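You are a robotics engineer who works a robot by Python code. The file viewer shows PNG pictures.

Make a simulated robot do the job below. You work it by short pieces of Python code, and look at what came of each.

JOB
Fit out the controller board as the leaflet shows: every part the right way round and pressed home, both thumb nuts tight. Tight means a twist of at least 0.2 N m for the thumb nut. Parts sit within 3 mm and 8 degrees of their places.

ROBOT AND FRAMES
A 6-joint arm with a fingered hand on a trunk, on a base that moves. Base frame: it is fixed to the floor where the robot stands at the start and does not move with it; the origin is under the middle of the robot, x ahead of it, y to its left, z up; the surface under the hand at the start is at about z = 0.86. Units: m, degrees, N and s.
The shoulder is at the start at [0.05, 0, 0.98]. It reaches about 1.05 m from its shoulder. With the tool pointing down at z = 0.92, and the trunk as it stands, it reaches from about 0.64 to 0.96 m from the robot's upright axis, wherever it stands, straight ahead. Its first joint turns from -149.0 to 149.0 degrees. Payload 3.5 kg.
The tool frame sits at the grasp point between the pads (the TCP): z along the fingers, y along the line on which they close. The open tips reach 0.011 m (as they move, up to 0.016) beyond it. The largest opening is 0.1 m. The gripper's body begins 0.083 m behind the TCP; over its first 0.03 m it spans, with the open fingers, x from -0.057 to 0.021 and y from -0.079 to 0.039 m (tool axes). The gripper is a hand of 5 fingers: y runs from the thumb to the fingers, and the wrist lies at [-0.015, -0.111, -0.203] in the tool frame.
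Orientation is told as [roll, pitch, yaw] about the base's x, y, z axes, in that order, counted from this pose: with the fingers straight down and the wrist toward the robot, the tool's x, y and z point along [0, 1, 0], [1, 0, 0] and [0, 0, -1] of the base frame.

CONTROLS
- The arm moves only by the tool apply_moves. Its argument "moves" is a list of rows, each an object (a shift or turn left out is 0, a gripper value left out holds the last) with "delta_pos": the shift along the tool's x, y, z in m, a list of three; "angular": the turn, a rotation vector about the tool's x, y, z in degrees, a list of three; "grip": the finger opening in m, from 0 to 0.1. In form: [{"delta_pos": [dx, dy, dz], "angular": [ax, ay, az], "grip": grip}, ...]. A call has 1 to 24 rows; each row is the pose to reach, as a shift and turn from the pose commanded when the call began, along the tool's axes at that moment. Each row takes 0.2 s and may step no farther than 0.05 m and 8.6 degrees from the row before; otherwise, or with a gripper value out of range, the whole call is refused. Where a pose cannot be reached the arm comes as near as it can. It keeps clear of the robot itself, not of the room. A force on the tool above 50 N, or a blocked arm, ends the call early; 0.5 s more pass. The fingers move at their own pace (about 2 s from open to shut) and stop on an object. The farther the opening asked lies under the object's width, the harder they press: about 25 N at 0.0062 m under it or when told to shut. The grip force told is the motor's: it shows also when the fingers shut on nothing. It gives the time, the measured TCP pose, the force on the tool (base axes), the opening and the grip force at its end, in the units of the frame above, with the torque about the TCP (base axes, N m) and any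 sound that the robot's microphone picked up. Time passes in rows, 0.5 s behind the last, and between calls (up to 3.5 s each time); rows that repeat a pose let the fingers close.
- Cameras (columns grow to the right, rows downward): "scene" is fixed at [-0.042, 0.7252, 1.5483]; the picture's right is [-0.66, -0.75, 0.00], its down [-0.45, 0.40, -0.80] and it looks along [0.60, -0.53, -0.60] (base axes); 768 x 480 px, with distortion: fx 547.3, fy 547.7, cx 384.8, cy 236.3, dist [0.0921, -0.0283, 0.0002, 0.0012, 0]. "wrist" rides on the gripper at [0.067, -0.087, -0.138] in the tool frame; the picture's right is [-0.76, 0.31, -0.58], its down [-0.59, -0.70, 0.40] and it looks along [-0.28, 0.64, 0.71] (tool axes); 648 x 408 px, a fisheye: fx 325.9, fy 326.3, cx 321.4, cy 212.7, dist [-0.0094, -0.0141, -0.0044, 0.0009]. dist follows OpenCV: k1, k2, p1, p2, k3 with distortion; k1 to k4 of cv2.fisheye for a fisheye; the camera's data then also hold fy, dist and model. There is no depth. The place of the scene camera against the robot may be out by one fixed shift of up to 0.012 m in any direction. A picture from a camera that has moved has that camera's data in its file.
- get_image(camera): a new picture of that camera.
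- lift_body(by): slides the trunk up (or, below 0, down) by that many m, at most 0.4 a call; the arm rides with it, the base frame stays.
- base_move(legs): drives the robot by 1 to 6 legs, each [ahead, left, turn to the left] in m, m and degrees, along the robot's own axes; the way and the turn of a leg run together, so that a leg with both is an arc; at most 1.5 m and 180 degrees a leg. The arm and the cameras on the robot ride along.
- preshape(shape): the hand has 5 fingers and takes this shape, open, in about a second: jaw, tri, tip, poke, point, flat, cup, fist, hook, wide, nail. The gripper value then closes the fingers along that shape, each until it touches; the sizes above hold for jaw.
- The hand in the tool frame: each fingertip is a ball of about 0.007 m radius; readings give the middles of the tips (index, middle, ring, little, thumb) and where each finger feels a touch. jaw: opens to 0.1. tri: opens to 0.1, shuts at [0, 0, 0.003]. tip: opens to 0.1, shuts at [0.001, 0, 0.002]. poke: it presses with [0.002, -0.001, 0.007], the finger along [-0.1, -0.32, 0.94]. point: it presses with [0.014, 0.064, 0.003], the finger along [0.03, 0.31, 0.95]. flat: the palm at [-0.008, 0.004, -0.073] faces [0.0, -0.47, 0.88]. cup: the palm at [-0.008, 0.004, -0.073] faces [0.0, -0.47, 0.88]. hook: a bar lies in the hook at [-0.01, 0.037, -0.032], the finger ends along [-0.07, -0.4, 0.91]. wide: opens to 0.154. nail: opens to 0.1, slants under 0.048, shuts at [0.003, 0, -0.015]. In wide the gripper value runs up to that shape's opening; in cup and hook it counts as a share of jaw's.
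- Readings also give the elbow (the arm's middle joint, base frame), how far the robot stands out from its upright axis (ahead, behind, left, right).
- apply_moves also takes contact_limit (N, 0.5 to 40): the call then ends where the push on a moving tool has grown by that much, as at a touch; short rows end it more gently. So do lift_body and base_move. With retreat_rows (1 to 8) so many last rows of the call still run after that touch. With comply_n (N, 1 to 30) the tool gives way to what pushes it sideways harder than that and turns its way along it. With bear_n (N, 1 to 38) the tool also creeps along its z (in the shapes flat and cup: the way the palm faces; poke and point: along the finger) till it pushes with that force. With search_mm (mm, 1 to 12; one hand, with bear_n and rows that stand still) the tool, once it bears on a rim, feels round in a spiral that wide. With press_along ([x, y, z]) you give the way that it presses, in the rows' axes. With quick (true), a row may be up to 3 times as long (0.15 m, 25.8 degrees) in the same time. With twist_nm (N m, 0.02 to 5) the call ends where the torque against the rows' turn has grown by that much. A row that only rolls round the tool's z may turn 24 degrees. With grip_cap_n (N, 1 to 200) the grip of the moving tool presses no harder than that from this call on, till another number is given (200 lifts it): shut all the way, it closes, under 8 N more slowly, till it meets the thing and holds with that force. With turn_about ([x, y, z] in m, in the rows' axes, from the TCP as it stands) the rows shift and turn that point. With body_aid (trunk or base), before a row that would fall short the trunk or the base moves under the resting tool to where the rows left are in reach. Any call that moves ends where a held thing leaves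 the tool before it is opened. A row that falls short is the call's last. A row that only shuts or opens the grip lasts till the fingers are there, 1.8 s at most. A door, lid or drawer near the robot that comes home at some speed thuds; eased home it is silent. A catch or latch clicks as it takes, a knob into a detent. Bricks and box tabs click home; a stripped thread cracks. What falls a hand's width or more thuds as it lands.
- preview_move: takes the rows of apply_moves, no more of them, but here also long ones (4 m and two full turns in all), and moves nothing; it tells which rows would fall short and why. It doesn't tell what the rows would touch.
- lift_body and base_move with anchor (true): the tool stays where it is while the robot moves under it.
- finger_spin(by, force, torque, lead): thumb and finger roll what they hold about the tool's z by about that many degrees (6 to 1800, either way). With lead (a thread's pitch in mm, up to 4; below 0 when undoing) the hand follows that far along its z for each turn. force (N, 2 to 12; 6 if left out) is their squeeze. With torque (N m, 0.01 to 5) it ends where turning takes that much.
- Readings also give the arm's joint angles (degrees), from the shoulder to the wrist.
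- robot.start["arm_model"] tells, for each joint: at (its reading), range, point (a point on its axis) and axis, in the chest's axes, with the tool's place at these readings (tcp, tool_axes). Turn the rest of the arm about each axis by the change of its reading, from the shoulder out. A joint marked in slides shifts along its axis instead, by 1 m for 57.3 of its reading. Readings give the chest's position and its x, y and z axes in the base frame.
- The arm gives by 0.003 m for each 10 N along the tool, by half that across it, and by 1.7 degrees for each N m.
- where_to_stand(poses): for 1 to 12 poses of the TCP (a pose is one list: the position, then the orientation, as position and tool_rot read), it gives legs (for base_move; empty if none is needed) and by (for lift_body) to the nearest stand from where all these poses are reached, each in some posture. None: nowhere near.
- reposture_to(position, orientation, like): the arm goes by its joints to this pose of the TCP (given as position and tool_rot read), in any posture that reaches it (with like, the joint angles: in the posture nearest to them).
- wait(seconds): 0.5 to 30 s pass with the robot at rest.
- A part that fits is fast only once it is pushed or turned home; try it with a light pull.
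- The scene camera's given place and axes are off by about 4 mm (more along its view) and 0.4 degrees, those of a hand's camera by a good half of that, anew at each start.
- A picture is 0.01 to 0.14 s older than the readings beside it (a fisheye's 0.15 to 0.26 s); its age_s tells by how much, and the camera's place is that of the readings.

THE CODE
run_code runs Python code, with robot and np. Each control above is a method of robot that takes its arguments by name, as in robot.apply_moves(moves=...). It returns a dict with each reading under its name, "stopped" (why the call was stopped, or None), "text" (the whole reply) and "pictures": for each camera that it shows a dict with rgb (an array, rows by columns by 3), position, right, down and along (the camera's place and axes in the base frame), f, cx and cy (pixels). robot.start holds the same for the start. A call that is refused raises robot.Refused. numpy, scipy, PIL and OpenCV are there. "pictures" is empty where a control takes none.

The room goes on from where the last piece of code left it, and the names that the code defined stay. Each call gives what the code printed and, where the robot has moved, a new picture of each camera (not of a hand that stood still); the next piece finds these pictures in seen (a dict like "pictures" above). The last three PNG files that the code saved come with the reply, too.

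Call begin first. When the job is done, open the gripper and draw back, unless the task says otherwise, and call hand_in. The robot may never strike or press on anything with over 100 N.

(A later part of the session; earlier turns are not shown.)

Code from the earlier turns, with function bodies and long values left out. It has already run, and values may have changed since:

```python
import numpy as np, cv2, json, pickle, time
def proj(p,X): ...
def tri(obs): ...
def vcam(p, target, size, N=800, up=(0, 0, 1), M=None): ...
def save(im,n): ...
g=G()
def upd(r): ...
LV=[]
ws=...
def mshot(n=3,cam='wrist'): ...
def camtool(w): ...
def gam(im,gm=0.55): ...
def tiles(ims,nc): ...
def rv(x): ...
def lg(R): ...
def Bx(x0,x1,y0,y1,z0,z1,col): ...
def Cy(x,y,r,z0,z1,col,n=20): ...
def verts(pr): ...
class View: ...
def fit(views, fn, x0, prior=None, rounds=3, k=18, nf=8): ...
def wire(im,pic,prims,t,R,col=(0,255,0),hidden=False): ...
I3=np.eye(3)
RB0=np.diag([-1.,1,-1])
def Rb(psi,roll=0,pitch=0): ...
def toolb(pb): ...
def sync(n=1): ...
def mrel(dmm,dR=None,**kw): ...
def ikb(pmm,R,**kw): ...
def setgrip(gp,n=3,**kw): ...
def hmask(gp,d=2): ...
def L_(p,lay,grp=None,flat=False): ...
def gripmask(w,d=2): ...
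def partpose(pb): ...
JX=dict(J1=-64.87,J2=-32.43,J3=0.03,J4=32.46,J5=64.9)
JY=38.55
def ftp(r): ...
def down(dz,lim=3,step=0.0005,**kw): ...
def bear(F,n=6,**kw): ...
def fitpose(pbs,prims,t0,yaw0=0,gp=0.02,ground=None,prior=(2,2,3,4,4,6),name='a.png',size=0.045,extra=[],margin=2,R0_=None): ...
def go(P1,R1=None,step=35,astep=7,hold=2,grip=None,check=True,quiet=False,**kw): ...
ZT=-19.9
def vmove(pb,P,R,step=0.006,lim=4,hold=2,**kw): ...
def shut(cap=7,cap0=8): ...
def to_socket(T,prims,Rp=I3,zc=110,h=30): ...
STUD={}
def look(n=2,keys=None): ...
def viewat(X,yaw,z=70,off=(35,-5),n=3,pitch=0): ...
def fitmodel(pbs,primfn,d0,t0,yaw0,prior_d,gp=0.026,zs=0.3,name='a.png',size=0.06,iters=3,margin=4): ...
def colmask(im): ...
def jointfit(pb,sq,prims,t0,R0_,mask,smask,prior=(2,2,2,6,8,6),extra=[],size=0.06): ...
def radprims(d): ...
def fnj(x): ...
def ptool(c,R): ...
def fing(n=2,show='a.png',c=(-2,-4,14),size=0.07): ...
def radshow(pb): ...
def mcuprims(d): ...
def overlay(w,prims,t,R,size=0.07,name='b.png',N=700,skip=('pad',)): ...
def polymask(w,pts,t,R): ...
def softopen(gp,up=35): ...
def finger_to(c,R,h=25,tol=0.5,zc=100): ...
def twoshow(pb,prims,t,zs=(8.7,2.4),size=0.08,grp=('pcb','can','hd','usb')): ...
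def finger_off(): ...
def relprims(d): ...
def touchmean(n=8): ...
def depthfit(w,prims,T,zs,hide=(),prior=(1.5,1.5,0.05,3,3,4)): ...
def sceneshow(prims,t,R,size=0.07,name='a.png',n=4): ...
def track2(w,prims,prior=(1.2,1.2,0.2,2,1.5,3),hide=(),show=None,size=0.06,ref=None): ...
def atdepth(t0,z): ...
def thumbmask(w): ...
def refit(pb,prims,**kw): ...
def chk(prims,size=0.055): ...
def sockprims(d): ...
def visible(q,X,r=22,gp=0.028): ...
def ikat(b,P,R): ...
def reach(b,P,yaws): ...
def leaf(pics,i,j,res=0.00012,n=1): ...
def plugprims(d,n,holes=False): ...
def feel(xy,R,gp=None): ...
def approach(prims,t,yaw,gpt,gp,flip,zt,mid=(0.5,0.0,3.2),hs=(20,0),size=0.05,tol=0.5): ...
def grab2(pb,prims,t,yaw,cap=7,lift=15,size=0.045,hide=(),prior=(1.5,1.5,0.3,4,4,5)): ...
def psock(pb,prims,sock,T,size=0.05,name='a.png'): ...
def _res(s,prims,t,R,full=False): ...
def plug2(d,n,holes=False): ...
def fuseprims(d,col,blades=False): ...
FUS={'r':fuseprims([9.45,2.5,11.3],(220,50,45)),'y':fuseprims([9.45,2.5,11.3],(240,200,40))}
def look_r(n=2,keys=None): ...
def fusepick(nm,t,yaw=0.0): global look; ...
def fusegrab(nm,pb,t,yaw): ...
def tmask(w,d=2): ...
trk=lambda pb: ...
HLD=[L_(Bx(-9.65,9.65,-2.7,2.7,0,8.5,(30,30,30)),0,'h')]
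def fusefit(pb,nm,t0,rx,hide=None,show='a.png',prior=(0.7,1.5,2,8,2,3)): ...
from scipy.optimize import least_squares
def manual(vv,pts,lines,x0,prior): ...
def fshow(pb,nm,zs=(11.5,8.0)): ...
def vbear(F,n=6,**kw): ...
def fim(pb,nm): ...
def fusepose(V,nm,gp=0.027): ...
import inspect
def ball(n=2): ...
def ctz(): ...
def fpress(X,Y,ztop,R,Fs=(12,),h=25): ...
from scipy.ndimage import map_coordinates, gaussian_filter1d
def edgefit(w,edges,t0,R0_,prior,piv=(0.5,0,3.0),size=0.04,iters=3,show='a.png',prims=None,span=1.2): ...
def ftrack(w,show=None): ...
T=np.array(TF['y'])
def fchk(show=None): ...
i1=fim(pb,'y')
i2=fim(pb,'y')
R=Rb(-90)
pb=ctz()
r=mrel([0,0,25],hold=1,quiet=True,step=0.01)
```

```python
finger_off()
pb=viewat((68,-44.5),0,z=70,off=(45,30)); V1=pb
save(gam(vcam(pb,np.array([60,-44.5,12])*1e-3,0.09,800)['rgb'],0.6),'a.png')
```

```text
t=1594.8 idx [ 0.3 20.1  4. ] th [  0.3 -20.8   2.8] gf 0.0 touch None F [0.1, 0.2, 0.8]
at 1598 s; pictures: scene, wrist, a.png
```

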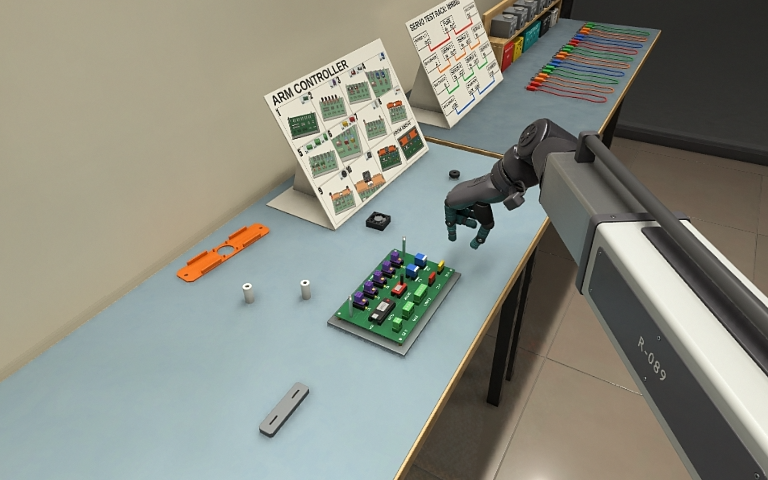

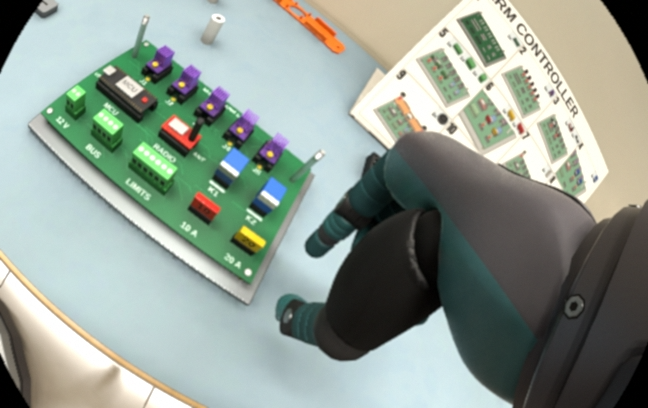

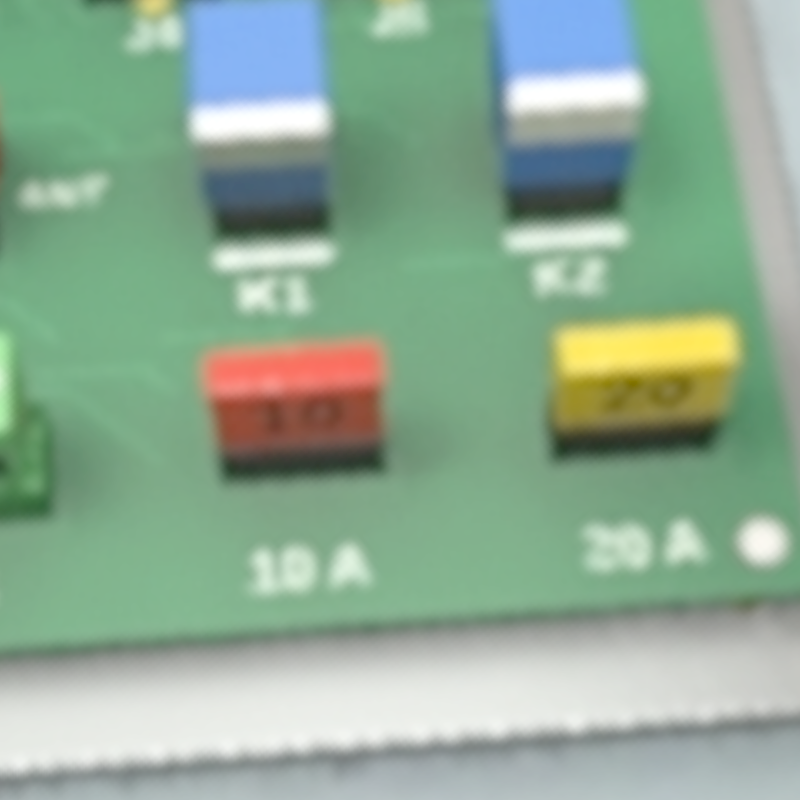

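```python
pics=list(LV)+list(ws)
ims=[]
for (i,j) in [(1,2),(1,3),(2,0),(2,1),(2,2),(2,3)]:
    try:
        a=leaf(pics,i,j,res=0.00018); ims.append(a[0])
    except Exception as e: print(i,j,e)
save(tiles(ims,3),'a.png')
```

```text
[np.float64(0.194), np.float64(0.2), np.float64(0.232)]
[np.float64(0.192), np.float64(0.192), np.float64(0.192), np.float64(0.192), np.float64(0.192), np.float64(0.192), np.float64(0.199), np.float64(0.232)]
[np.float64(0.207), np.float64(0.232)]
[np.float64(0.209), np.float64(0.232), np.float64(0.237)]
[np.float64(0.21)]
[np.float64(0.208), np.float64(0.208), np.float64(0.208), np.float64(0.208), np.float64(0.208), np.float64(0.208), np.float64(0.231)]
at 1598 s; pictures: a.png
```

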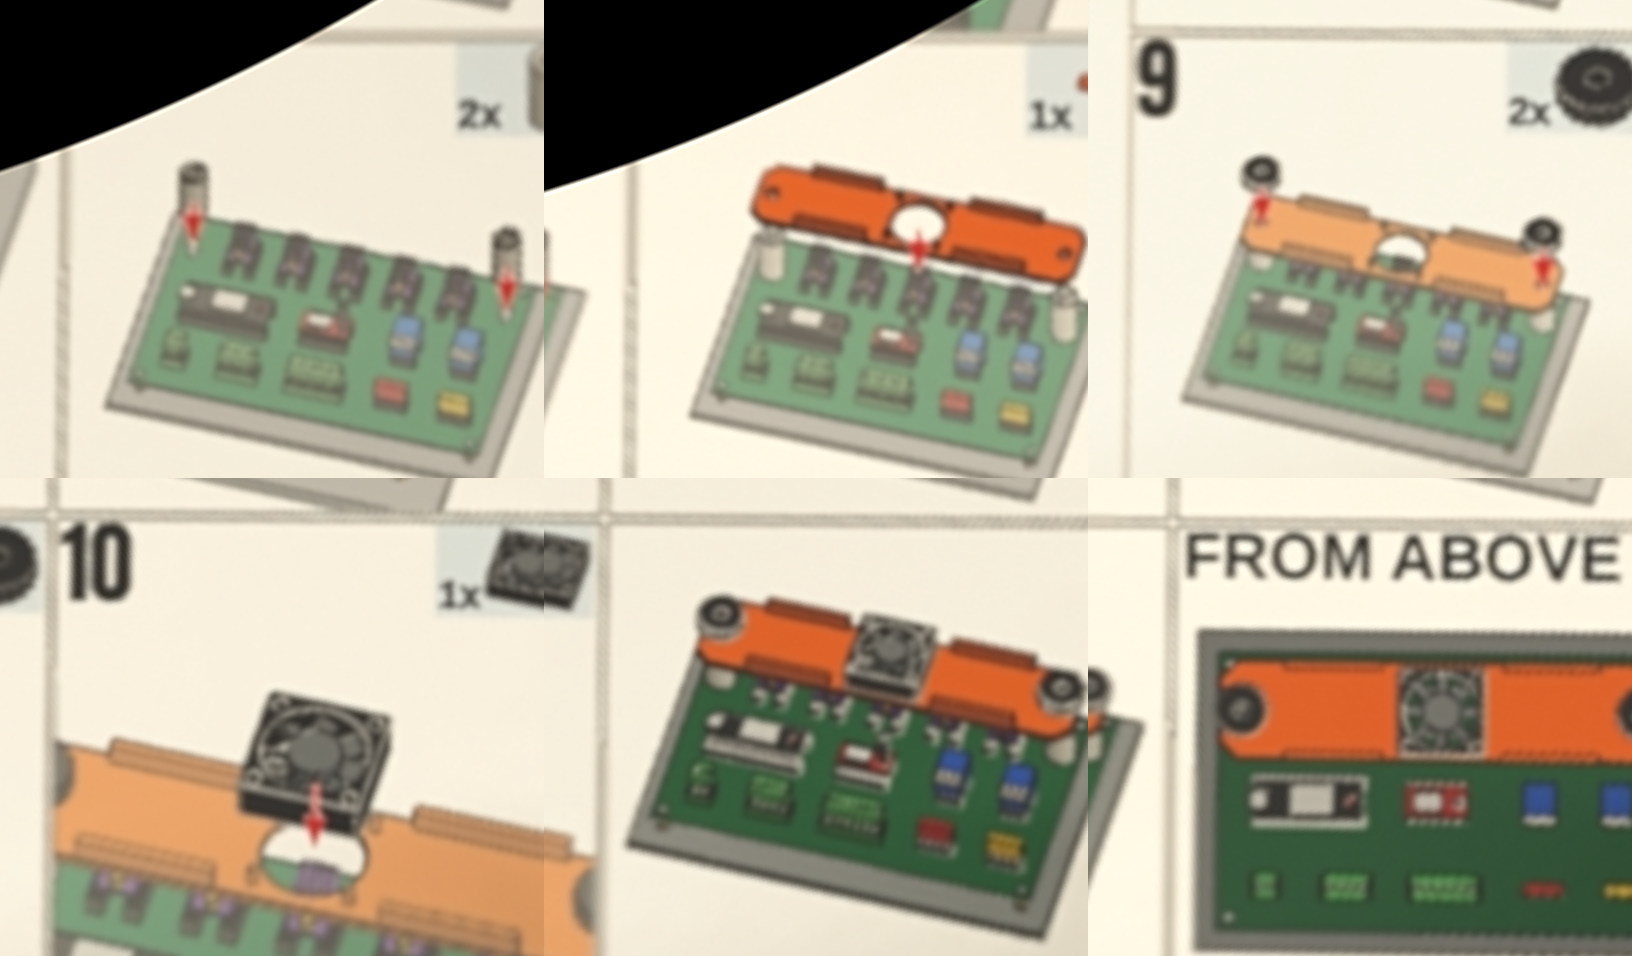

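```python
print(JX,JY)
for k in ('J5','J4','J3','J2','J1'):
    print(k); pb=fpress(JX[k],41.6,25.5,Rb(0),Fs=(19,),h=35)
    r=mrel([0,0,10],hold=0,quiet=True)
```

```text
{'J1': -64.87, 'J2': -32.43, 'J3': 0.03, 'J4': 32.46, 'J5': 64.9} 38.55
J5
ball [65.17 41.45 35.93] True t=1604.6 idx [13.9 62.  -3.5] th [ 17.6  30.1 -24.5] gf 0.1 touch None F [0.8, -0.4, 1.4]
stopped: stopped in row 11: the force on the tool changed by as much as was asked; the commanded po
t=1607.4 idx [13.6 62.9 -3.8] th [ 17.6  30.1 -24.5] gf 0.0 touch [[13.9, 63.1, 1.7], None] F [1.2, -0.6, 1.3] Fb [1.  0.9 1.3] []
bear 3 t=1608.5 idx [13.6 62.9 -3.8] th [ 17.6  30.1 -24.5] gf 0.1 touch [[13.4, 63.0, 3.1], None] F [-0.8, -0.2, 1.8] mean [-0.12, -0.24, 1.8] | []
  ball [65.3  40.73 31.42] contact [65.47 40.85 24.52] True
bear 19 t=1610.6 idx [13.9 63.8 -4.1] th [ 17.6  30.1 -24.5] gf 0.1 touch [[13.7, 62.9, 0.2], None] F [-2.7, -0.9, 17.5] mean [-3.43, -1.49, 15.0] | []
  ball [64.92 41.87 29.73] contact [65.09 41.14 25.39] True
J4
ball [32.12 41.63 37.05] True t=1620.0 idx [14.1 61.4 -3.9] th [ 17.6  30.1 -24.5] gf 0.1 touch None F [-0.1, -0.5, -0.8]
stopped: stopped in row 12: the force on the tool changed by as much as was asked; the commanded po
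t=1623.0 idx [14.1 61.4 -3.9] th [ 17.6  30.1 -24.5] gf 0.1 touch [[14.4, 62.3, 2.6], None] F [-0.7, 0.1, -0.4] Fb [-0.3 -0.6 -0.4] []
bear 3 t=1624.1 idx [14.1 61.4 -3.9] th [ 17.6  30.1 -24.5] gf 0.1 touch [[13.4, 62.3, 2.4], None] F [0.0, 0.9, 1.6] mean [-0.02, -0.14, 1.47] | []
  ball [31.36 40.28 31.06] contact [32.04 41.2  24.76] True
bear 19 t=1626.2 idx [14.1 64.9 -5. ] th [ 17.6  30.1 -24.5] gf 0.0 touch [[13.9, 64.9, -0.8], None] F [-3.4, -2.7, 17.5] mean [-3.89, -2.26, 14.3] | []
  ball [31.39 43.96 29.6 ] contact [31.55 44.1  25.4 ] True
J3
ball [-0.05 41.35 36.59] True t=1632.7 idx [14.  63.  -3.7] th [ 17.6  30.1 -24.5] gf 0.0 touch None F [0.6, -0.2, 0.1]
stopped: stopped in row 13: the force on the tool changed by as much as was asked; the commanded po
t=1635.8 idx [14.1 62.4 -3.5] th [ 17.6  30.1 -24.5] gf 0.0 touch [[13.7, 63.1, 2.3], None] F [0.2, -0.4, 1.8] Fb [0.4 0.1 1.8] []
bear 3 t=1636.9 idx [14.2 63.3 -3.4] th [ 17.6  30.1 -24.5] gf 0.0 touch [[13.8, 62.8, 1.6], None] F [0.2, -0.3, 2.8] mean [0.2, -0.22, 1.45] | []
  ball [-0.87 41.63 30.55] contact [-0.49 41.14 25.55] True
bear 19 t=1638.8 idx [13.8 64.3 -4.5] th [ 17.6  30.1 -24.5] gf 0.1 touch [[13.8, 63.9, 0.1], None] F [-2.4, -2.5, 17.5] mean [-2.79, -1.35, 14.17] | []
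  ball [ 0.04 42.64 29.47] contact [ 0.01 42.41 24.86] True
OFF/STOP  None [-0.0009  0.0006 -0.0084]
J2
ball [-32.84  41.87  36.69] True t=1645.7 idx [14.3 62.2 -3.8] th [ 17.6  30.1 -24.5] gf 0.2 touch None F [0.4, -0.4, 0.1]
stopped: stopped in row 15: the force on the tool changed by as much as was asked; the commanded po
t=1649.3 idx [13.3 62.  -3.4] th [ 17.6  30.1 -24.5] gf 0.1 touch [[13.0, 61.9, 3.1], None] F [-0.7, 0.2, 1.4] Fb [-0.4 -0.6  1.4] []
bear 3 t=1650.2 idx [14.7 63.  -3.4] th [ 17.6  30.1 -24.5] gf 0.1 touch [[13.3, 63.2, 2.2], None] F [-1.3, 0.5, 2.3] mean [-0.28, -0.17, 2.02] | []
  ball [-32.99  41.61  30.7 ] contact [-31.62  41.84  25.09] True
bear 19 t=1652.3 idx [14.  65.6 -4.4] th [ 17.6  30.1 -24.5] gf 0.0 touch [[14.0, 65.7, -1.0], None] F [-4.6, -2.2, 19.3] mean [-4.03, -1.66, 14.19] | []
  ball [-31.94  43.63  28.6 ] contact [-31.98  43.88  25.21] True
J1
ball [-64.84  41.37  36.5 ] True t=1658.8 idx [14.5 62.4 -3.3] th [ 17.6  30.1 -24.5] gf 0.0 touch None F [-0.5, 0.0, -0.7]
stopped: stopped in row 14: the force on the tool changed by as much as was asked; the commanded po
t=1662.0 idx [14.1 62.6 -2.7] th [ 17.6  30.1 -24.5] gf 0.1 touch [[13.4, 63.7, 1.8], None] F [-0.3, -0.5, 1.8] Fb [ 0.4 -0.4  1.8] []
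bear 3 t=1663.2 idx [14.9 63.4 -3.2] th [ 17.6  30.1 -24.5] gf 0.0 touch [[14.1, 62.9, 0.4], None] F [-0.3, 0.2, 3.2] mean [-0.19, -0.56, 1.66] | []
  ball [-65.65  42.24  29.97] contact [-64.86  41.77  26.36] True
bear 19 t=1665.2 idx [13.6 63.9 -3.7] th [ 17.6  30.1 -24.5] gf 0.0 touch [[14.2, 63.7, 0.5], None] F [-2.8, -0.9, 19.4] mean [-3.63, -1.76, 14.9] | []
  ball [-64.67  43.11  28.19] contact [-65.31  43.1   23.99] True
OFF/STOP  None [ 0.0001  0.0018 -0.0088]
at 1668 s; pictures: scene, wrist
```

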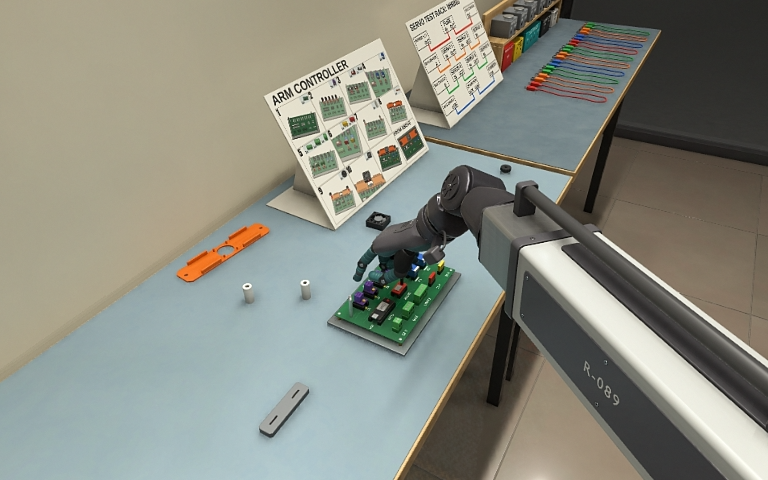

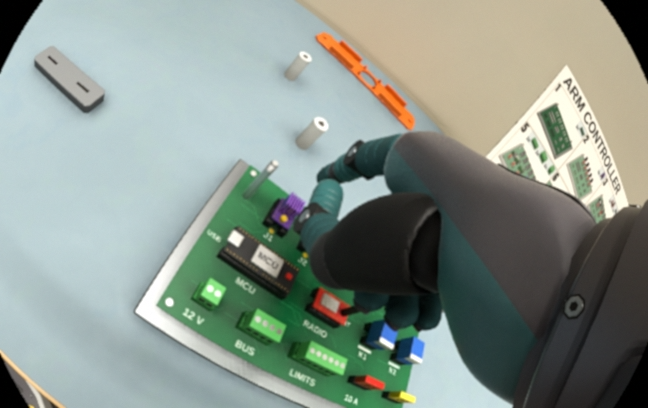

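```python
finger_off()
SPV=[]
for yaw,off in [(0,(40,20)),(-60,(40,10)),(50,(40,10))]:
    try: SPV.append(viewat([-81,145],yaw,z=75,off=off)); print(SPV[-1]['ok'])
    except RuntimeError as e: print(yaw,e)
save(tiles([gam(vcam(q,[-0.081,0.145,0.0],0.06,500)['rgb'],0.9) for q in SPV],3),'a.png')
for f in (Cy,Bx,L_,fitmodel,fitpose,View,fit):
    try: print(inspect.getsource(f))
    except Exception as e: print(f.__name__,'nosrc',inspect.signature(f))
```

```text
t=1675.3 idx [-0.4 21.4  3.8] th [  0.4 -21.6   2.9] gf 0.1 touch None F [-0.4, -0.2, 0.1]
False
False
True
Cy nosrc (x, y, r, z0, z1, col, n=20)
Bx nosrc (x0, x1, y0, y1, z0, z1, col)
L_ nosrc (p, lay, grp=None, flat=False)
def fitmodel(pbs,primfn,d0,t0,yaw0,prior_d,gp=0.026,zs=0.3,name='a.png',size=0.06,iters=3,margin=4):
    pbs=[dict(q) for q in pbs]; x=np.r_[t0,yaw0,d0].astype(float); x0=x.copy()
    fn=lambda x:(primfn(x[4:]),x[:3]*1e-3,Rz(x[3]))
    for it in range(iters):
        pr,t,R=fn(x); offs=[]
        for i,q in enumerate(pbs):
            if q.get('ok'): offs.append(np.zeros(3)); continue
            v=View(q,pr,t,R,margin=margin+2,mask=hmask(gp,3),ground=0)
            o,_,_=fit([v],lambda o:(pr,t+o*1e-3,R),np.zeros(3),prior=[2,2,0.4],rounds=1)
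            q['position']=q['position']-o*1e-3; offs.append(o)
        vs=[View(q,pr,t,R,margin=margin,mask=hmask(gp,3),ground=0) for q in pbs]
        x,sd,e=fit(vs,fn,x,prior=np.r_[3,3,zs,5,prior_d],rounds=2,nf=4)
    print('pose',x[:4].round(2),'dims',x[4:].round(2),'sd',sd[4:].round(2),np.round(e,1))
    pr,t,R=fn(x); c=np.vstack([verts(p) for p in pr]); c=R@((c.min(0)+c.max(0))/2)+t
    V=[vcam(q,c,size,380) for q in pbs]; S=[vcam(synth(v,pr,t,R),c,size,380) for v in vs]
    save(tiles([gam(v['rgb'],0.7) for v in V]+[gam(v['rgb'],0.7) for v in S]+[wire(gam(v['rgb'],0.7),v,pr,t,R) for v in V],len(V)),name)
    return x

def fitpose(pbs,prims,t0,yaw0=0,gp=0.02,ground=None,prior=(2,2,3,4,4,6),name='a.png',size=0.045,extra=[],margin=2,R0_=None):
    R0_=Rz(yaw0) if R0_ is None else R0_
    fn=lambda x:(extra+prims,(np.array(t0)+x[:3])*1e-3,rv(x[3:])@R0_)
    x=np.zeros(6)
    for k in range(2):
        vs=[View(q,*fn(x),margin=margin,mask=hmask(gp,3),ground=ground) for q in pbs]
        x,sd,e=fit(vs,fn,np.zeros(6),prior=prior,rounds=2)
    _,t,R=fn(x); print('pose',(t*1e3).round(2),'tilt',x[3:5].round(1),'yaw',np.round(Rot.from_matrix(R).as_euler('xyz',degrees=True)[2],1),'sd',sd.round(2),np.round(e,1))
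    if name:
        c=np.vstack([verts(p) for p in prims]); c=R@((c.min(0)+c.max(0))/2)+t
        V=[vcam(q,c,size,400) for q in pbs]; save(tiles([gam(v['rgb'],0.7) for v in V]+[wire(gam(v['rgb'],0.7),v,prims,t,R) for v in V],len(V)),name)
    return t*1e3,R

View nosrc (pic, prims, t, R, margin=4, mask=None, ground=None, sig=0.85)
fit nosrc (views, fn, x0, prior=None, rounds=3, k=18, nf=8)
at 1683 s; pictures: scene, wrist, a.png
```

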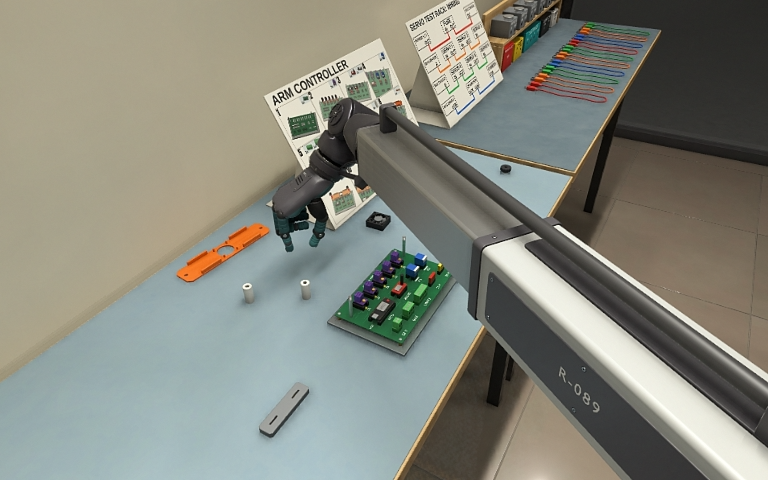

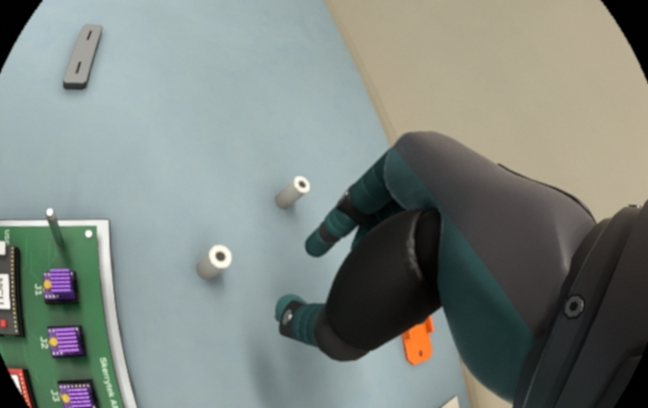

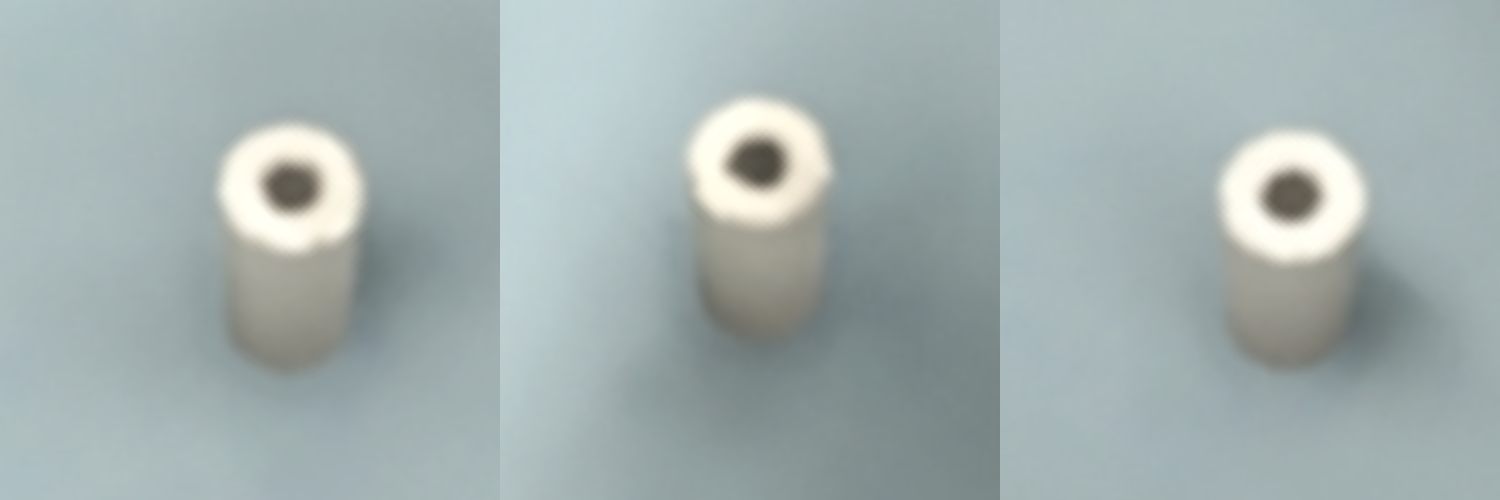

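```python
def spprims(d):
    r,h,ri=d
    return [L_(Cy(0,0,r,0,h,(160,160,150),24),1,'body'),L_(Cy(0,0,r,h-0.05,h,(255,250,235),24),2,'top',True),L_(Cy(0,0,ri,h,h+0.05,(80,78,70),16),3,'hole',True)]
# triangulate the hole centres first
V=[vcam(q,[-0.081,0.145,0.0],0.06,500) for q in SPV]
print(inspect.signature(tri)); X=tri([(V[0],(291,187)),(V[1],(258,162)),(V[2],(291,196))]); print(X)
```

```text
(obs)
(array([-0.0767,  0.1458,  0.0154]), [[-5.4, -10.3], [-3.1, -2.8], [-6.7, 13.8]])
at 1683 s; pictures: none, as the robot has not moved
```

```python
g.flex=True
xs=fitmodel(SPV,spprims,[7.5,35,3.1],[-77,146,ZT],0,[1,3,0.6],gp=0.027,zs=0.1,size=0.05)
print(xs, STUD)
```

```text
pose [-77.14 146.93 -19.76  -6.27] dims [ 7.78 35.47  3.34] sd [0.05 0.12 0.02] [2.7 3.  3.4]
[-77.1378 146.9342 -19.7614  -6.2709   7.7836  35.4671   3.3402] {-1: array([-95.2744,  38.6701,   2.2542,  47.5834]), 1: array([95.2693, 38.7764,  2.3419, 47.1362])}
at 1683 s; pictures: a.png
```

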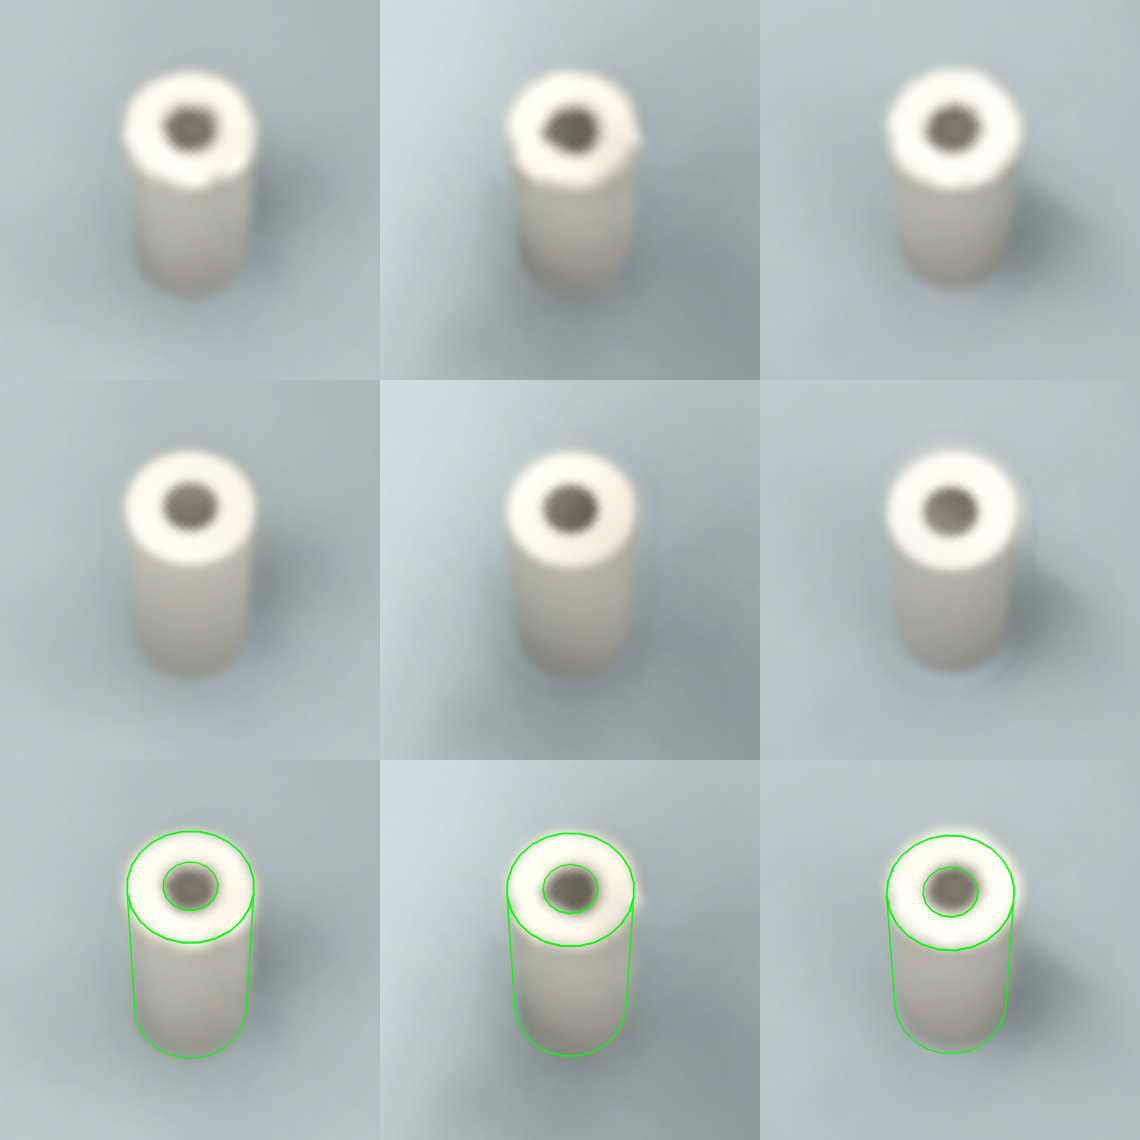

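```python
SPC=spprims([7.7,35.3,3.3]); g.pitch=0
def cylground(pb,prims,t,gp,z0=ZT,name=None,size=0.06,zs=0.1):
    fn=lambda x:(prims,(np.array([t[0],t[1],z0])+x)*1e-3,I3); x=np.zeros(3)
    for k in range(3):
        vs=[View(pb,*fn(x),margin=5 if k==0 else 3,mask=hmask(gp,3),ground=0)]
        x,sd,e=fit(vs,fn,x,prior=[4,4,zs],rounds=2)
    _,tt,R=fn(x); print('cyl',(tt*1e3).round(2),sd.round(2),np.round(e,1),'board' if pb.get('ok') else 'reading')
    if name:
        c=np.vstack([verts(p) for p in prims]); c=(c.min(0)+c.max(0))/2+tt
        v=vcam(pb,c,size,500); save(np.hstack([gam(v['rgb'],0.8),wire(gam(v['rgb'],0.8),v,prims,tt,R)]),name)
    return tt*1e3
def cylapproach(prims,t,hg,gp,R,mid=(0.6,-0.3,3.2),hs=(45,22,0),z0=ZT,lk=None,tol=0.4,size=0.06,zs=0.1):
    lk=lk or look_r; mid=np.array(mid); Pf=lambda t: np.array([t[0],t[1],t[2]+hg])-R@mid
    t=np.array([t[0],t[1],z0]); go(Pf(t)+[0,0,hs[0]],R,quiet=True,grip=gp)
    pb=lk(3); t=cylground(pb,prims,t,gp,z0,zs=zs)
    for h in hs[1:]:
        r=vmove(pb,Pf(t)+[0,0,h],R,step=0.003 if h==0 else 0.006,lim=1.5)
        if r['stopped']: print('TOUCH',ftp(r)); break
        pb=lk(3); t=cylground(pb,prims,t,gp,z0,zs=zs)
    for i in range(4):
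        p,Rt=toolb(pb); d=Pf(t)-p*1e3
        if abs(d[:2]).max()<tol and abs(d[2])<0.9 or r['stopped']: break
        r=mrel(d*0.8,hold=3,quiet=True,contact_limit=1.5); pb=lk(3); t=cylground(pb,prims,t,gp,z0,zs=zs)
    t=cylground(pb,prims,t,gp,z0,name='a.png',size=size,zs=zs); p,Rt=toolb(pb)
    print('in tool',(Rt.T@(t-p*1e3)).round(2),ftp(g.r)); return pb,t
print(ikb(np.array([-77,147,10.]),Rb(0)),ikb(np.array([-95,38.7,30.]),Rb(0)),ikb(np.array([-95,38.7,85.]),Rb(0)))
go([-77,147,75],Rb(0),quiet=True,hold=0)
pb,t=cylapproach(SPC,[-77.1,146.9],26,0.027,Rb(0))
```

```text
{'yaw': -31.7, 'el': -8.7, 'L': 0.667, 'bend': 51.2, 'ok': True} {'yaw': -35.9, 'el': -8.2, 'L': 0.565, 'bend': 53.5, 'ok': True} {'yaw': -35.9, 'el': -2.6, 'L': 0.56, 'bend': 58.5, 'ok': True}
cyl [-77.19 146.41 -19.89] [0.06 0.07 0.1 ] [3.] reading
cyl [-76.82 146.78 -19.9 ] [0.06 0.07 0.1 ] [3.5] reading
cyl [-77.1  146.91 -19.96] [0.07 0.08 0.1 ] [5.] reading
cyl [-77.1  146.92 -19.97] [0.07 0.08 0.1 ] [5.] reading
in tool [ 0.38 -0.32 29.54] t=1689.6 idx [-0.4 21.4  3.8] th [  0.4 -21.6   2.9] gf 0.1 touch None F [-0.9, -0.2, 0.5]
at 1690 s; pictures: scene, wrist, a.png
```

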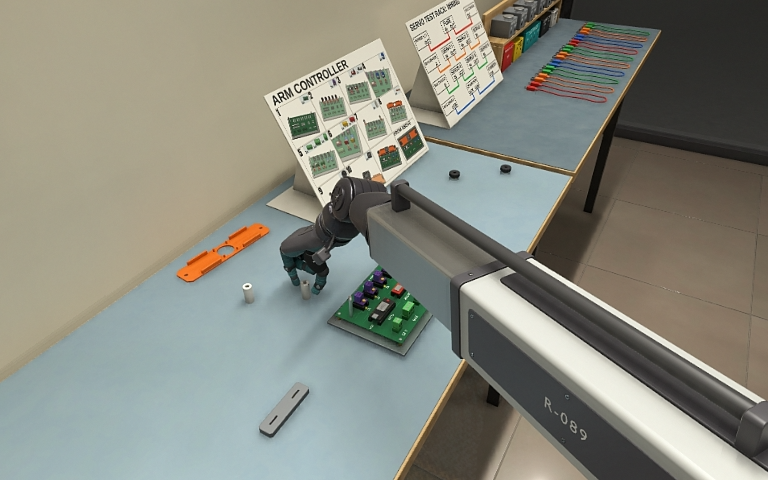

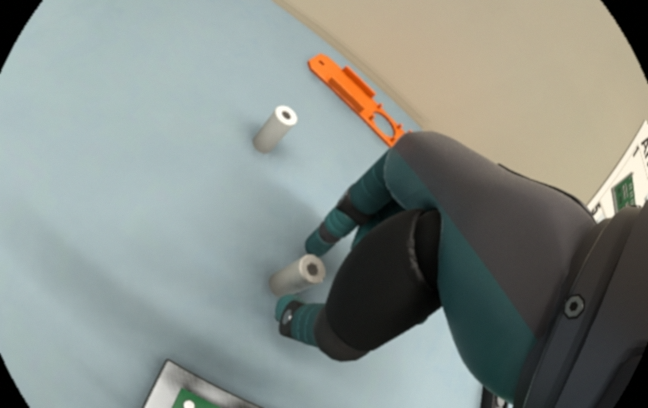

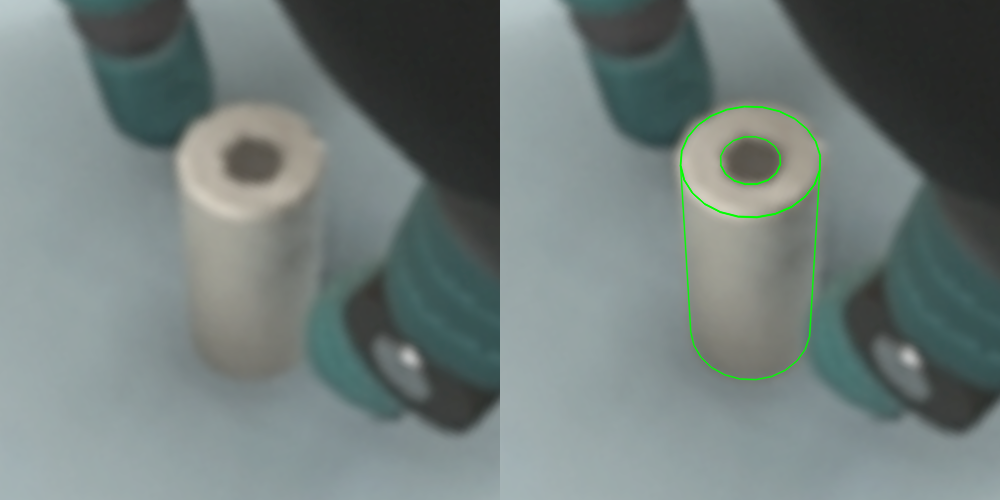

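```python
r=setgrip(0.020,4); print(ftp(r))
shut(7); w=mshot(3)
def cylheld(w,prims,t0,prior=(1,1,0.5,3,3),show=None,piv=(0.5,0,3.0),size=0.06,R0_=None,margin=3):
    ct=camtool(w); ct['rgb']=w['rgb']; piv=np.array(piv,float); t0=np.array(t0,float); R0_=RB0.T if R0_ is None else R0_
    def fn(x): R=rv([x[3],x[4],0]); return prims,(piv+R@(t0-piv)+x[:3])*1e-3,R@R0_
    x=np.zeros(5); m=g.mask if g.mask is not None else gripmask(w)
    for k in range(3):
        vs=[View(ct,*fn(x),margin=margin+2 if k==0 else margin,mask=m)]; x,sd,e=fit(vs,fn,x,prior=list(prior),rounds=2)
    _,t,R=fn(x); g.tH,g.RH=t*1e3,R; print('held',x.round(2),'sd',sd.round(2),np.round(e,1),'t',g.tH.round(2))
    if show: overlay(w,prims,g.tH,g.RH)
print(RB0)
g.mask=tmask(w,1); cylheld(w,SPC,[0.4,-0.3,29.5],show=True)
```

```text
t=1690.8 idx [-0.4 17.   3.8] th [  0.4 -17.7   3.1] gf 0.1 touch None F [-0.4, 0.9, -0.8]
t=1692.7 idx [ 0.8 14.9  2.5] th [-0.5 -9.5  1.8] gf 8.3 touch [[1.1, 10.8, 3.1], [-0.3, -4.9, 2.0]] F [-0.2, -0.1, 0.3]
t=1693.5 idx [ 0.5 15.3  3.3] th [  0.5 -10.2   2.3] gf 7.2 touch [[0.9, 12.0, 3.0], [0.5, -3.7, 1.4]] F [0.3, 0.3, 0.1]
[[-1.  0.  0.]
 [ 0.  1.  0.]
 [ 0.  0. -1.]]
held [-0.81  2.53 -0.36  4.41 -7.72] sd [0.21 0.31 0.42 0.74 0.63] [5.] t [-3.96  0.2  28.78]
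at 1694 s; pictures: scene, wrist, b.png
```

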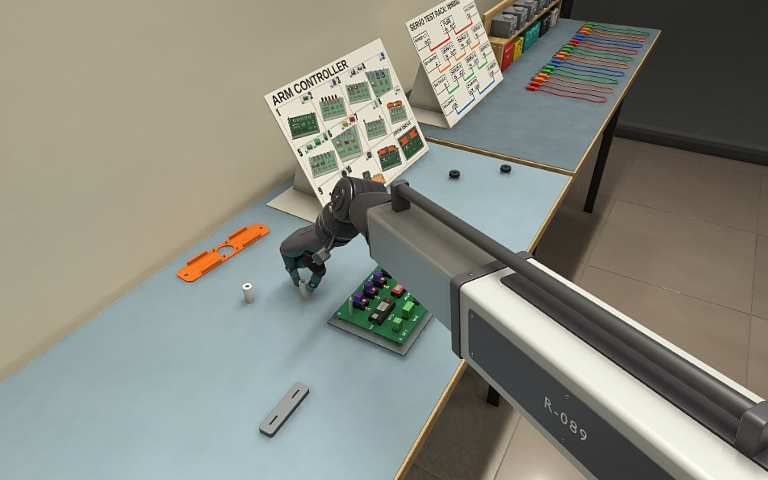

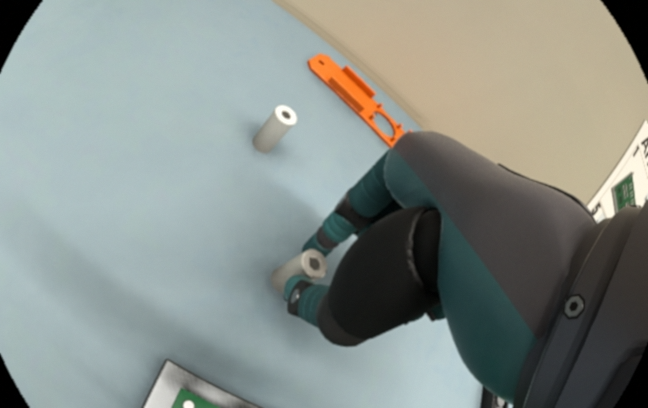

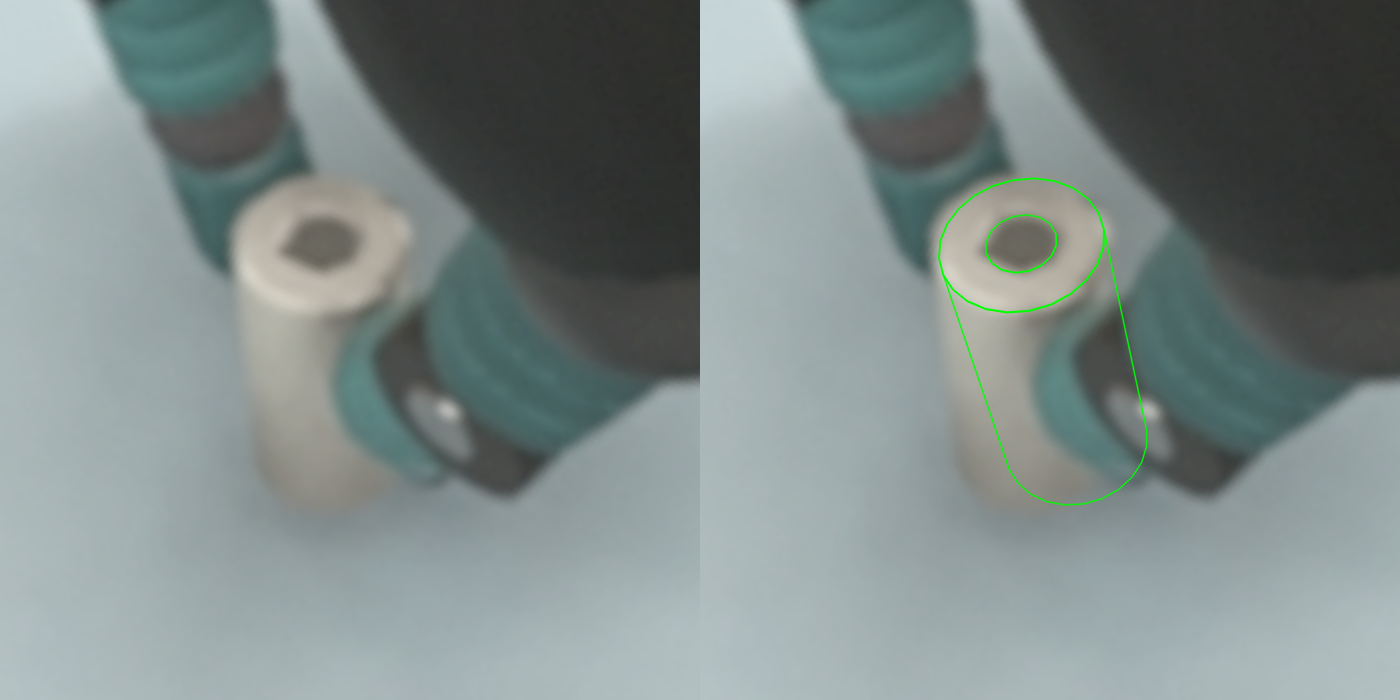

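```python
def cylpts(C,t,R,r,h,ri,nseg=24):
    """model edge points (mm, camera's frame), tangents, kind"""
    a=R[:,2]; v=C-(t+a*h/2); vp=v-a*(v@a); D=np.linalg.norm(vp); e1=vp/D; e2=np.cross(a,e1); out=[]
    for th in np.linspace(0,2*np.pi,nseg,endpoint=False):
        u=e1*np.cos(th)+e2*np.sin(th); tg=np.cross(a,u)
        out.append((t+a*h+u*ri,tg,'hole',th)); out.append((t+a*h+u*r,tg,'top',th))
        if np.cos(th)>0.1: out.append((t+u*r,tg,'bot',th))
    ph=np.arccos(r/D)
    for s in (-1,1):
        u=e1*np.cos(ph)+e2*s*np.sin(ph)
        for z in np.linspace(1.5,h-2,14): out.append((t+a*z+u*r,a,'side',s))
    return out
def cylfit(w,t0,dims,contact=None,prior=(3,3,0.7,6,6),show='b.png',iters=4,piv=(0.5,2,3.0),R0_=None,size=0.07,mask=None,kinds=('hole','side','bot','top'),cam=None,span0=2.0,csd=0.5,chan=None):
    ct=cam or camtool(w); C=ct['position']*1e3; r,h,ri=dims; piv=np.array(piv,float); t0=np.array(t0,float); R0_=RB0.T if R0_ is None else R0_; N=700; ppm=N/(size*1e3)
    def fn(x): R=rv([x[3],x[4],0]); return piv+R@(t0-piv)+x[:3],R@R0_
    x=np.zeros(5); t,R=fn(x); vv=vcam(ct,(t+R[:,2]*h/2)*1e-3,size,N,up=tuple(R0_[:,2])); im=vv['rgb'].astype(float)
    m=tmask(w,1) if mask is None else mask
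    q=dict(ct); q['rgb']=np.repeat(m[...,None].astype(np.uint8)*255,3,2); mv=vcam(q,(t+R[:,2]*h/2)*1e-3,size,N,up=tuple(R0_[:,2]))['rgb'][...,0]>60
    CH=chan or dict(hole=im.mean(2),top=im[...,0]-im[...,2]*0.8,side=im[...,0]-im[...,2],bot=im[...,0]-im[...,2])
    if chan: CH={k:im@np.array(v,float) for k,v in chan.items()}
    for it in range(iters):
        t,R=fn(x); obs=[]; span=span0 if it<2 else 1.2
        for j,(X,tg,k,par) in enumerate(cylpts(C,t,R,r,h,ri)):
            if k not in kinds or (k=='top' and np.cos(par)>-0.05): continue
            c,c2=proj(vv,np.array([X,X+tg])*1e-3); u=(c2-c)/np.linalg.norm(c2-c); n=np.array([-u[1],u[0]]); s=np.arange(-span*ppm,span*ppm+.1)
            if k=='hole': s=s[abs(s)<1.5*ppm]
            if map_coordinates(mv.astype(float),[c[1]+n[1]*s,c[0]+n[0]*s],order=0).max()>0: continue
            pr=np.mean([map_coordinates(CH[k],[c[1]+n[1]*s+u[1]*o,c[0]+n[0]*s+u[0]*o],order=1) for o in ((-3,0,3) if k=='hole' else (-8,-4,0,4,8))],0)
            gr=abs(gaussian_filter1d(pr,3,order=1)); mm=gr>0.6*gr.max()
            if gr.max()<0.25: continue
            obs.append((j,c+n*((gr*s*mm).sum()/(gr*mm).sum()),n,k))
        def res(x):
            t,R=fn(x); P=cylpts(C,t,R,r,h,ri); U=proj(vv,np.array([P[j][0] for j,_,_,_ in obs])*1e-3)
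            o=[(uv-U[i])@n/ppm/(0.25 if k=='hole' else 0.35) for i,(j,uv,n,k) in enumerate(obs)]
            ex_=[]
            if contact is not None: d=np.array(contact)-t; d=d-R[:,2]*(d@R[:,2]); ex_=list(d[:2]/csd)
            return np.r_[o,ex_,x/np.array(prior)]
        s=least_squares(res,x,loss='soft_l1'); x=s.x
    t,R=fn(x); sd=np.sqrt(np.diag(np.linalg.inv(s.jac.T@s.jac)))
    print('cylfit dx',x.round(2),'sd',sd.round(2),'n',len(obs),'rms %.2f'%np.sqrt(np.mean(s.fun[:len(obs)]**2)),'t',t.round(2))
    if show:
        i1=gam(vv['rgb'],0.8); i2=wire(i1.copy(),vv,spprims(dims),t*1e-3,R)
        for j,uv,n,k in obs: cv2.circle(i2,(int(uv[0]),int(uv[1])),2,(255,0,0),-1)
        save(np.hstack([i1,i2]),show)
    return t,R
tm=touchmean(5); print(tm)
w=mshot(4); cm=(np.array(tm[0])+np.array(tm[1]))/2 if len(tm)==2 else None
SD=(7.9,35.3,3.3)
t_,R_=cylfit(w,[0.5,2.5,29.5],SD,contact=cm)
```

```text
touch [[1.16, 11.7, 2.92], [-0.04, -3.72, 1.86]] sd 0.43 mid [0.56 3.99 2.39] tips mid [0.35 2.5  2.85]
[[ 1.16 11.7   2.92]
 [-0.04 -3.72  1.86]]
cylfit dx [ 0.06  0.89 -0.06  1.64 -0.36] sd [0.21 0.32 0.5  0.38 0.32] n 60 rms 0.50 t [ 0.39  2.63 29.44]
at 1696 s; pictures: scene, wrist, b.png
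```

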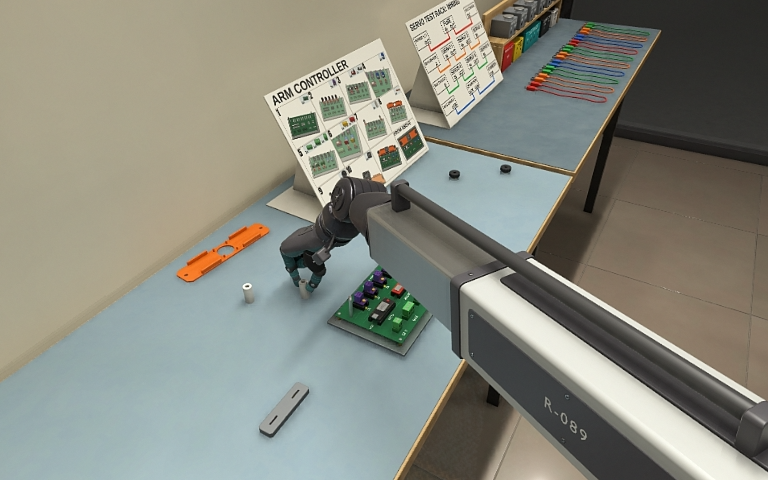

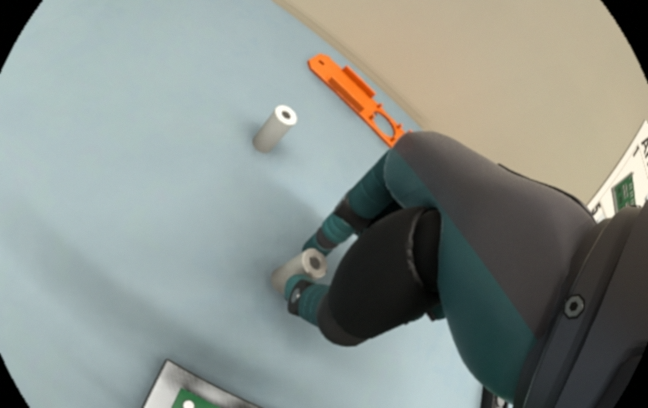

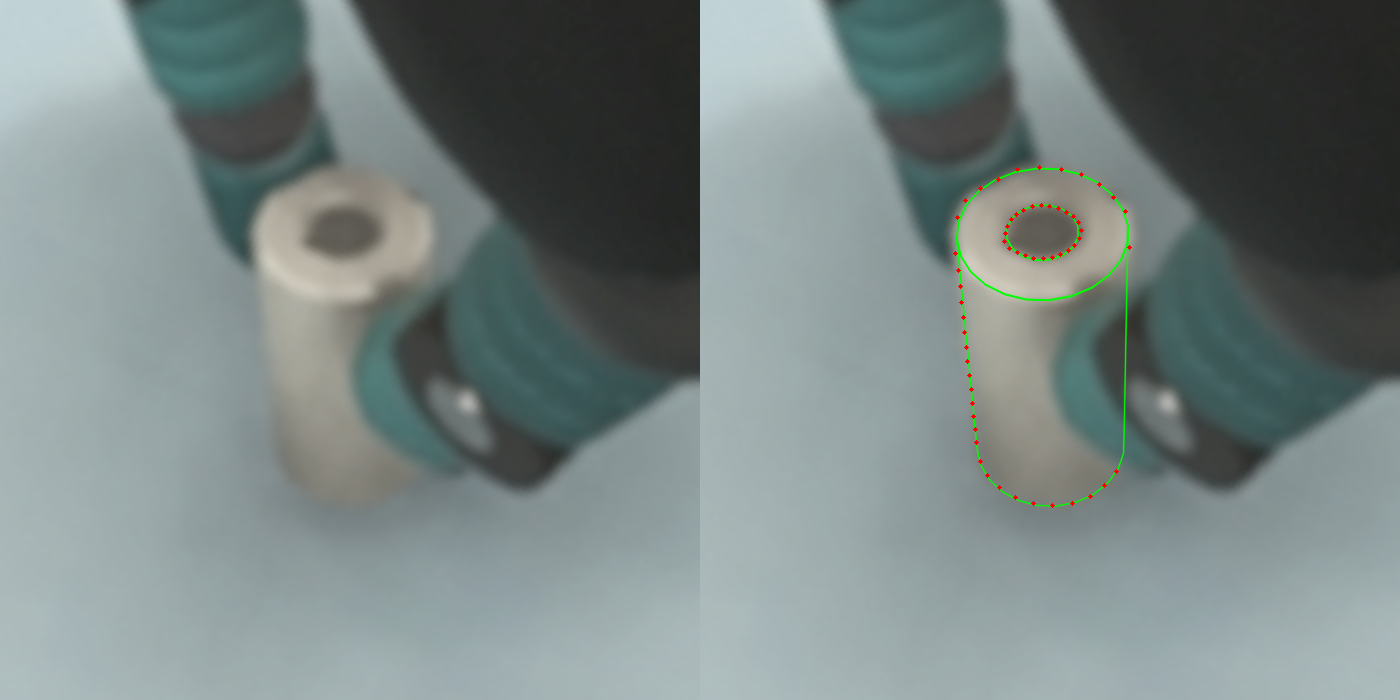

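```python
r=mrel([0,0,6],step=0.002,hold=1,quiet=True); print(ftp(r))
r=mrel([0,0,30],step=0.006,hold=2,quiet=True); print(ftp(r))
CHW=dict(hole=(.33,.33,.33),top=(1,-0.3,-0.5),side=(1,-0.4,-0.6),bot=(1,-0.4,-0.6))
g.cref=t_.copy()
def sptrack(w,show=None):
    tc=w.get('touch') or g.r.get('touch'); cm=(np.array(tc[0])+np.array(tc[4]))*500
    x0=g.cref
    t,R=cylfit(w,x0,SD,contact=cm,show=show,chan=CHW,prior=(3,3,0.5,5,5),csd=0.6); g.tH,g.RH=t,R
w=mshot(3); sptrack(w,'b.png')
TS_={-1:np.array([-95.27,38.7,47.5]),1:np.array([95.27,38.75,47.4])}
T=TS_[-1]
to_socket(T+[0,0,4],SPC,zc=100,h=8)
pb=look(3); print(pb['ok']); sptrack(pb,'a.png'); print(partpose(pb)[0],lg(partpose(pb)[1]))
```

```text
t=1697.1 idx [ 0.5 15.3  3.3] th [  0.2 -10.3   2.4] gf 6.7 touch [[0.3, 11.6, 3.3], [0.8, -4.1, 2.0]] F [1.1, -1.2, -0.4]
t=1698.8 idx [ 0.5 15.3  3.3] th [  0.2 -10.3   2.4] gf 6.9 touch [[0.9, 11.6, 3.4], [-0.3, -3.9, 2.2]] F [0.0, -0.1, 0.6]
cylfit dx [ 0.16  0.8   0.08  1.65 -0.25] sd [0.18 0.27 0.41 0.37 0.31] n 60 rms 0.44 t [ 0.43  2.66 29.52]
at [-96.5  35.2  89.6] yaw -0.4 F [-0.3, -0.4, -0.3] gf 7.1
True
cylfit dx [0.12 0.83 0.3  2.86 0.3 ] sd [0.2  0.31 0.48 0.39 0.33] n 60 rms 0.54 t [ 0.65  2.14 29.74]
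[-97.0475  38.9792  59.137 ] [-1.0609  0.4487 -0.1832]
at 1702 s; pictures: scene, wrist, b.png, a.png
```

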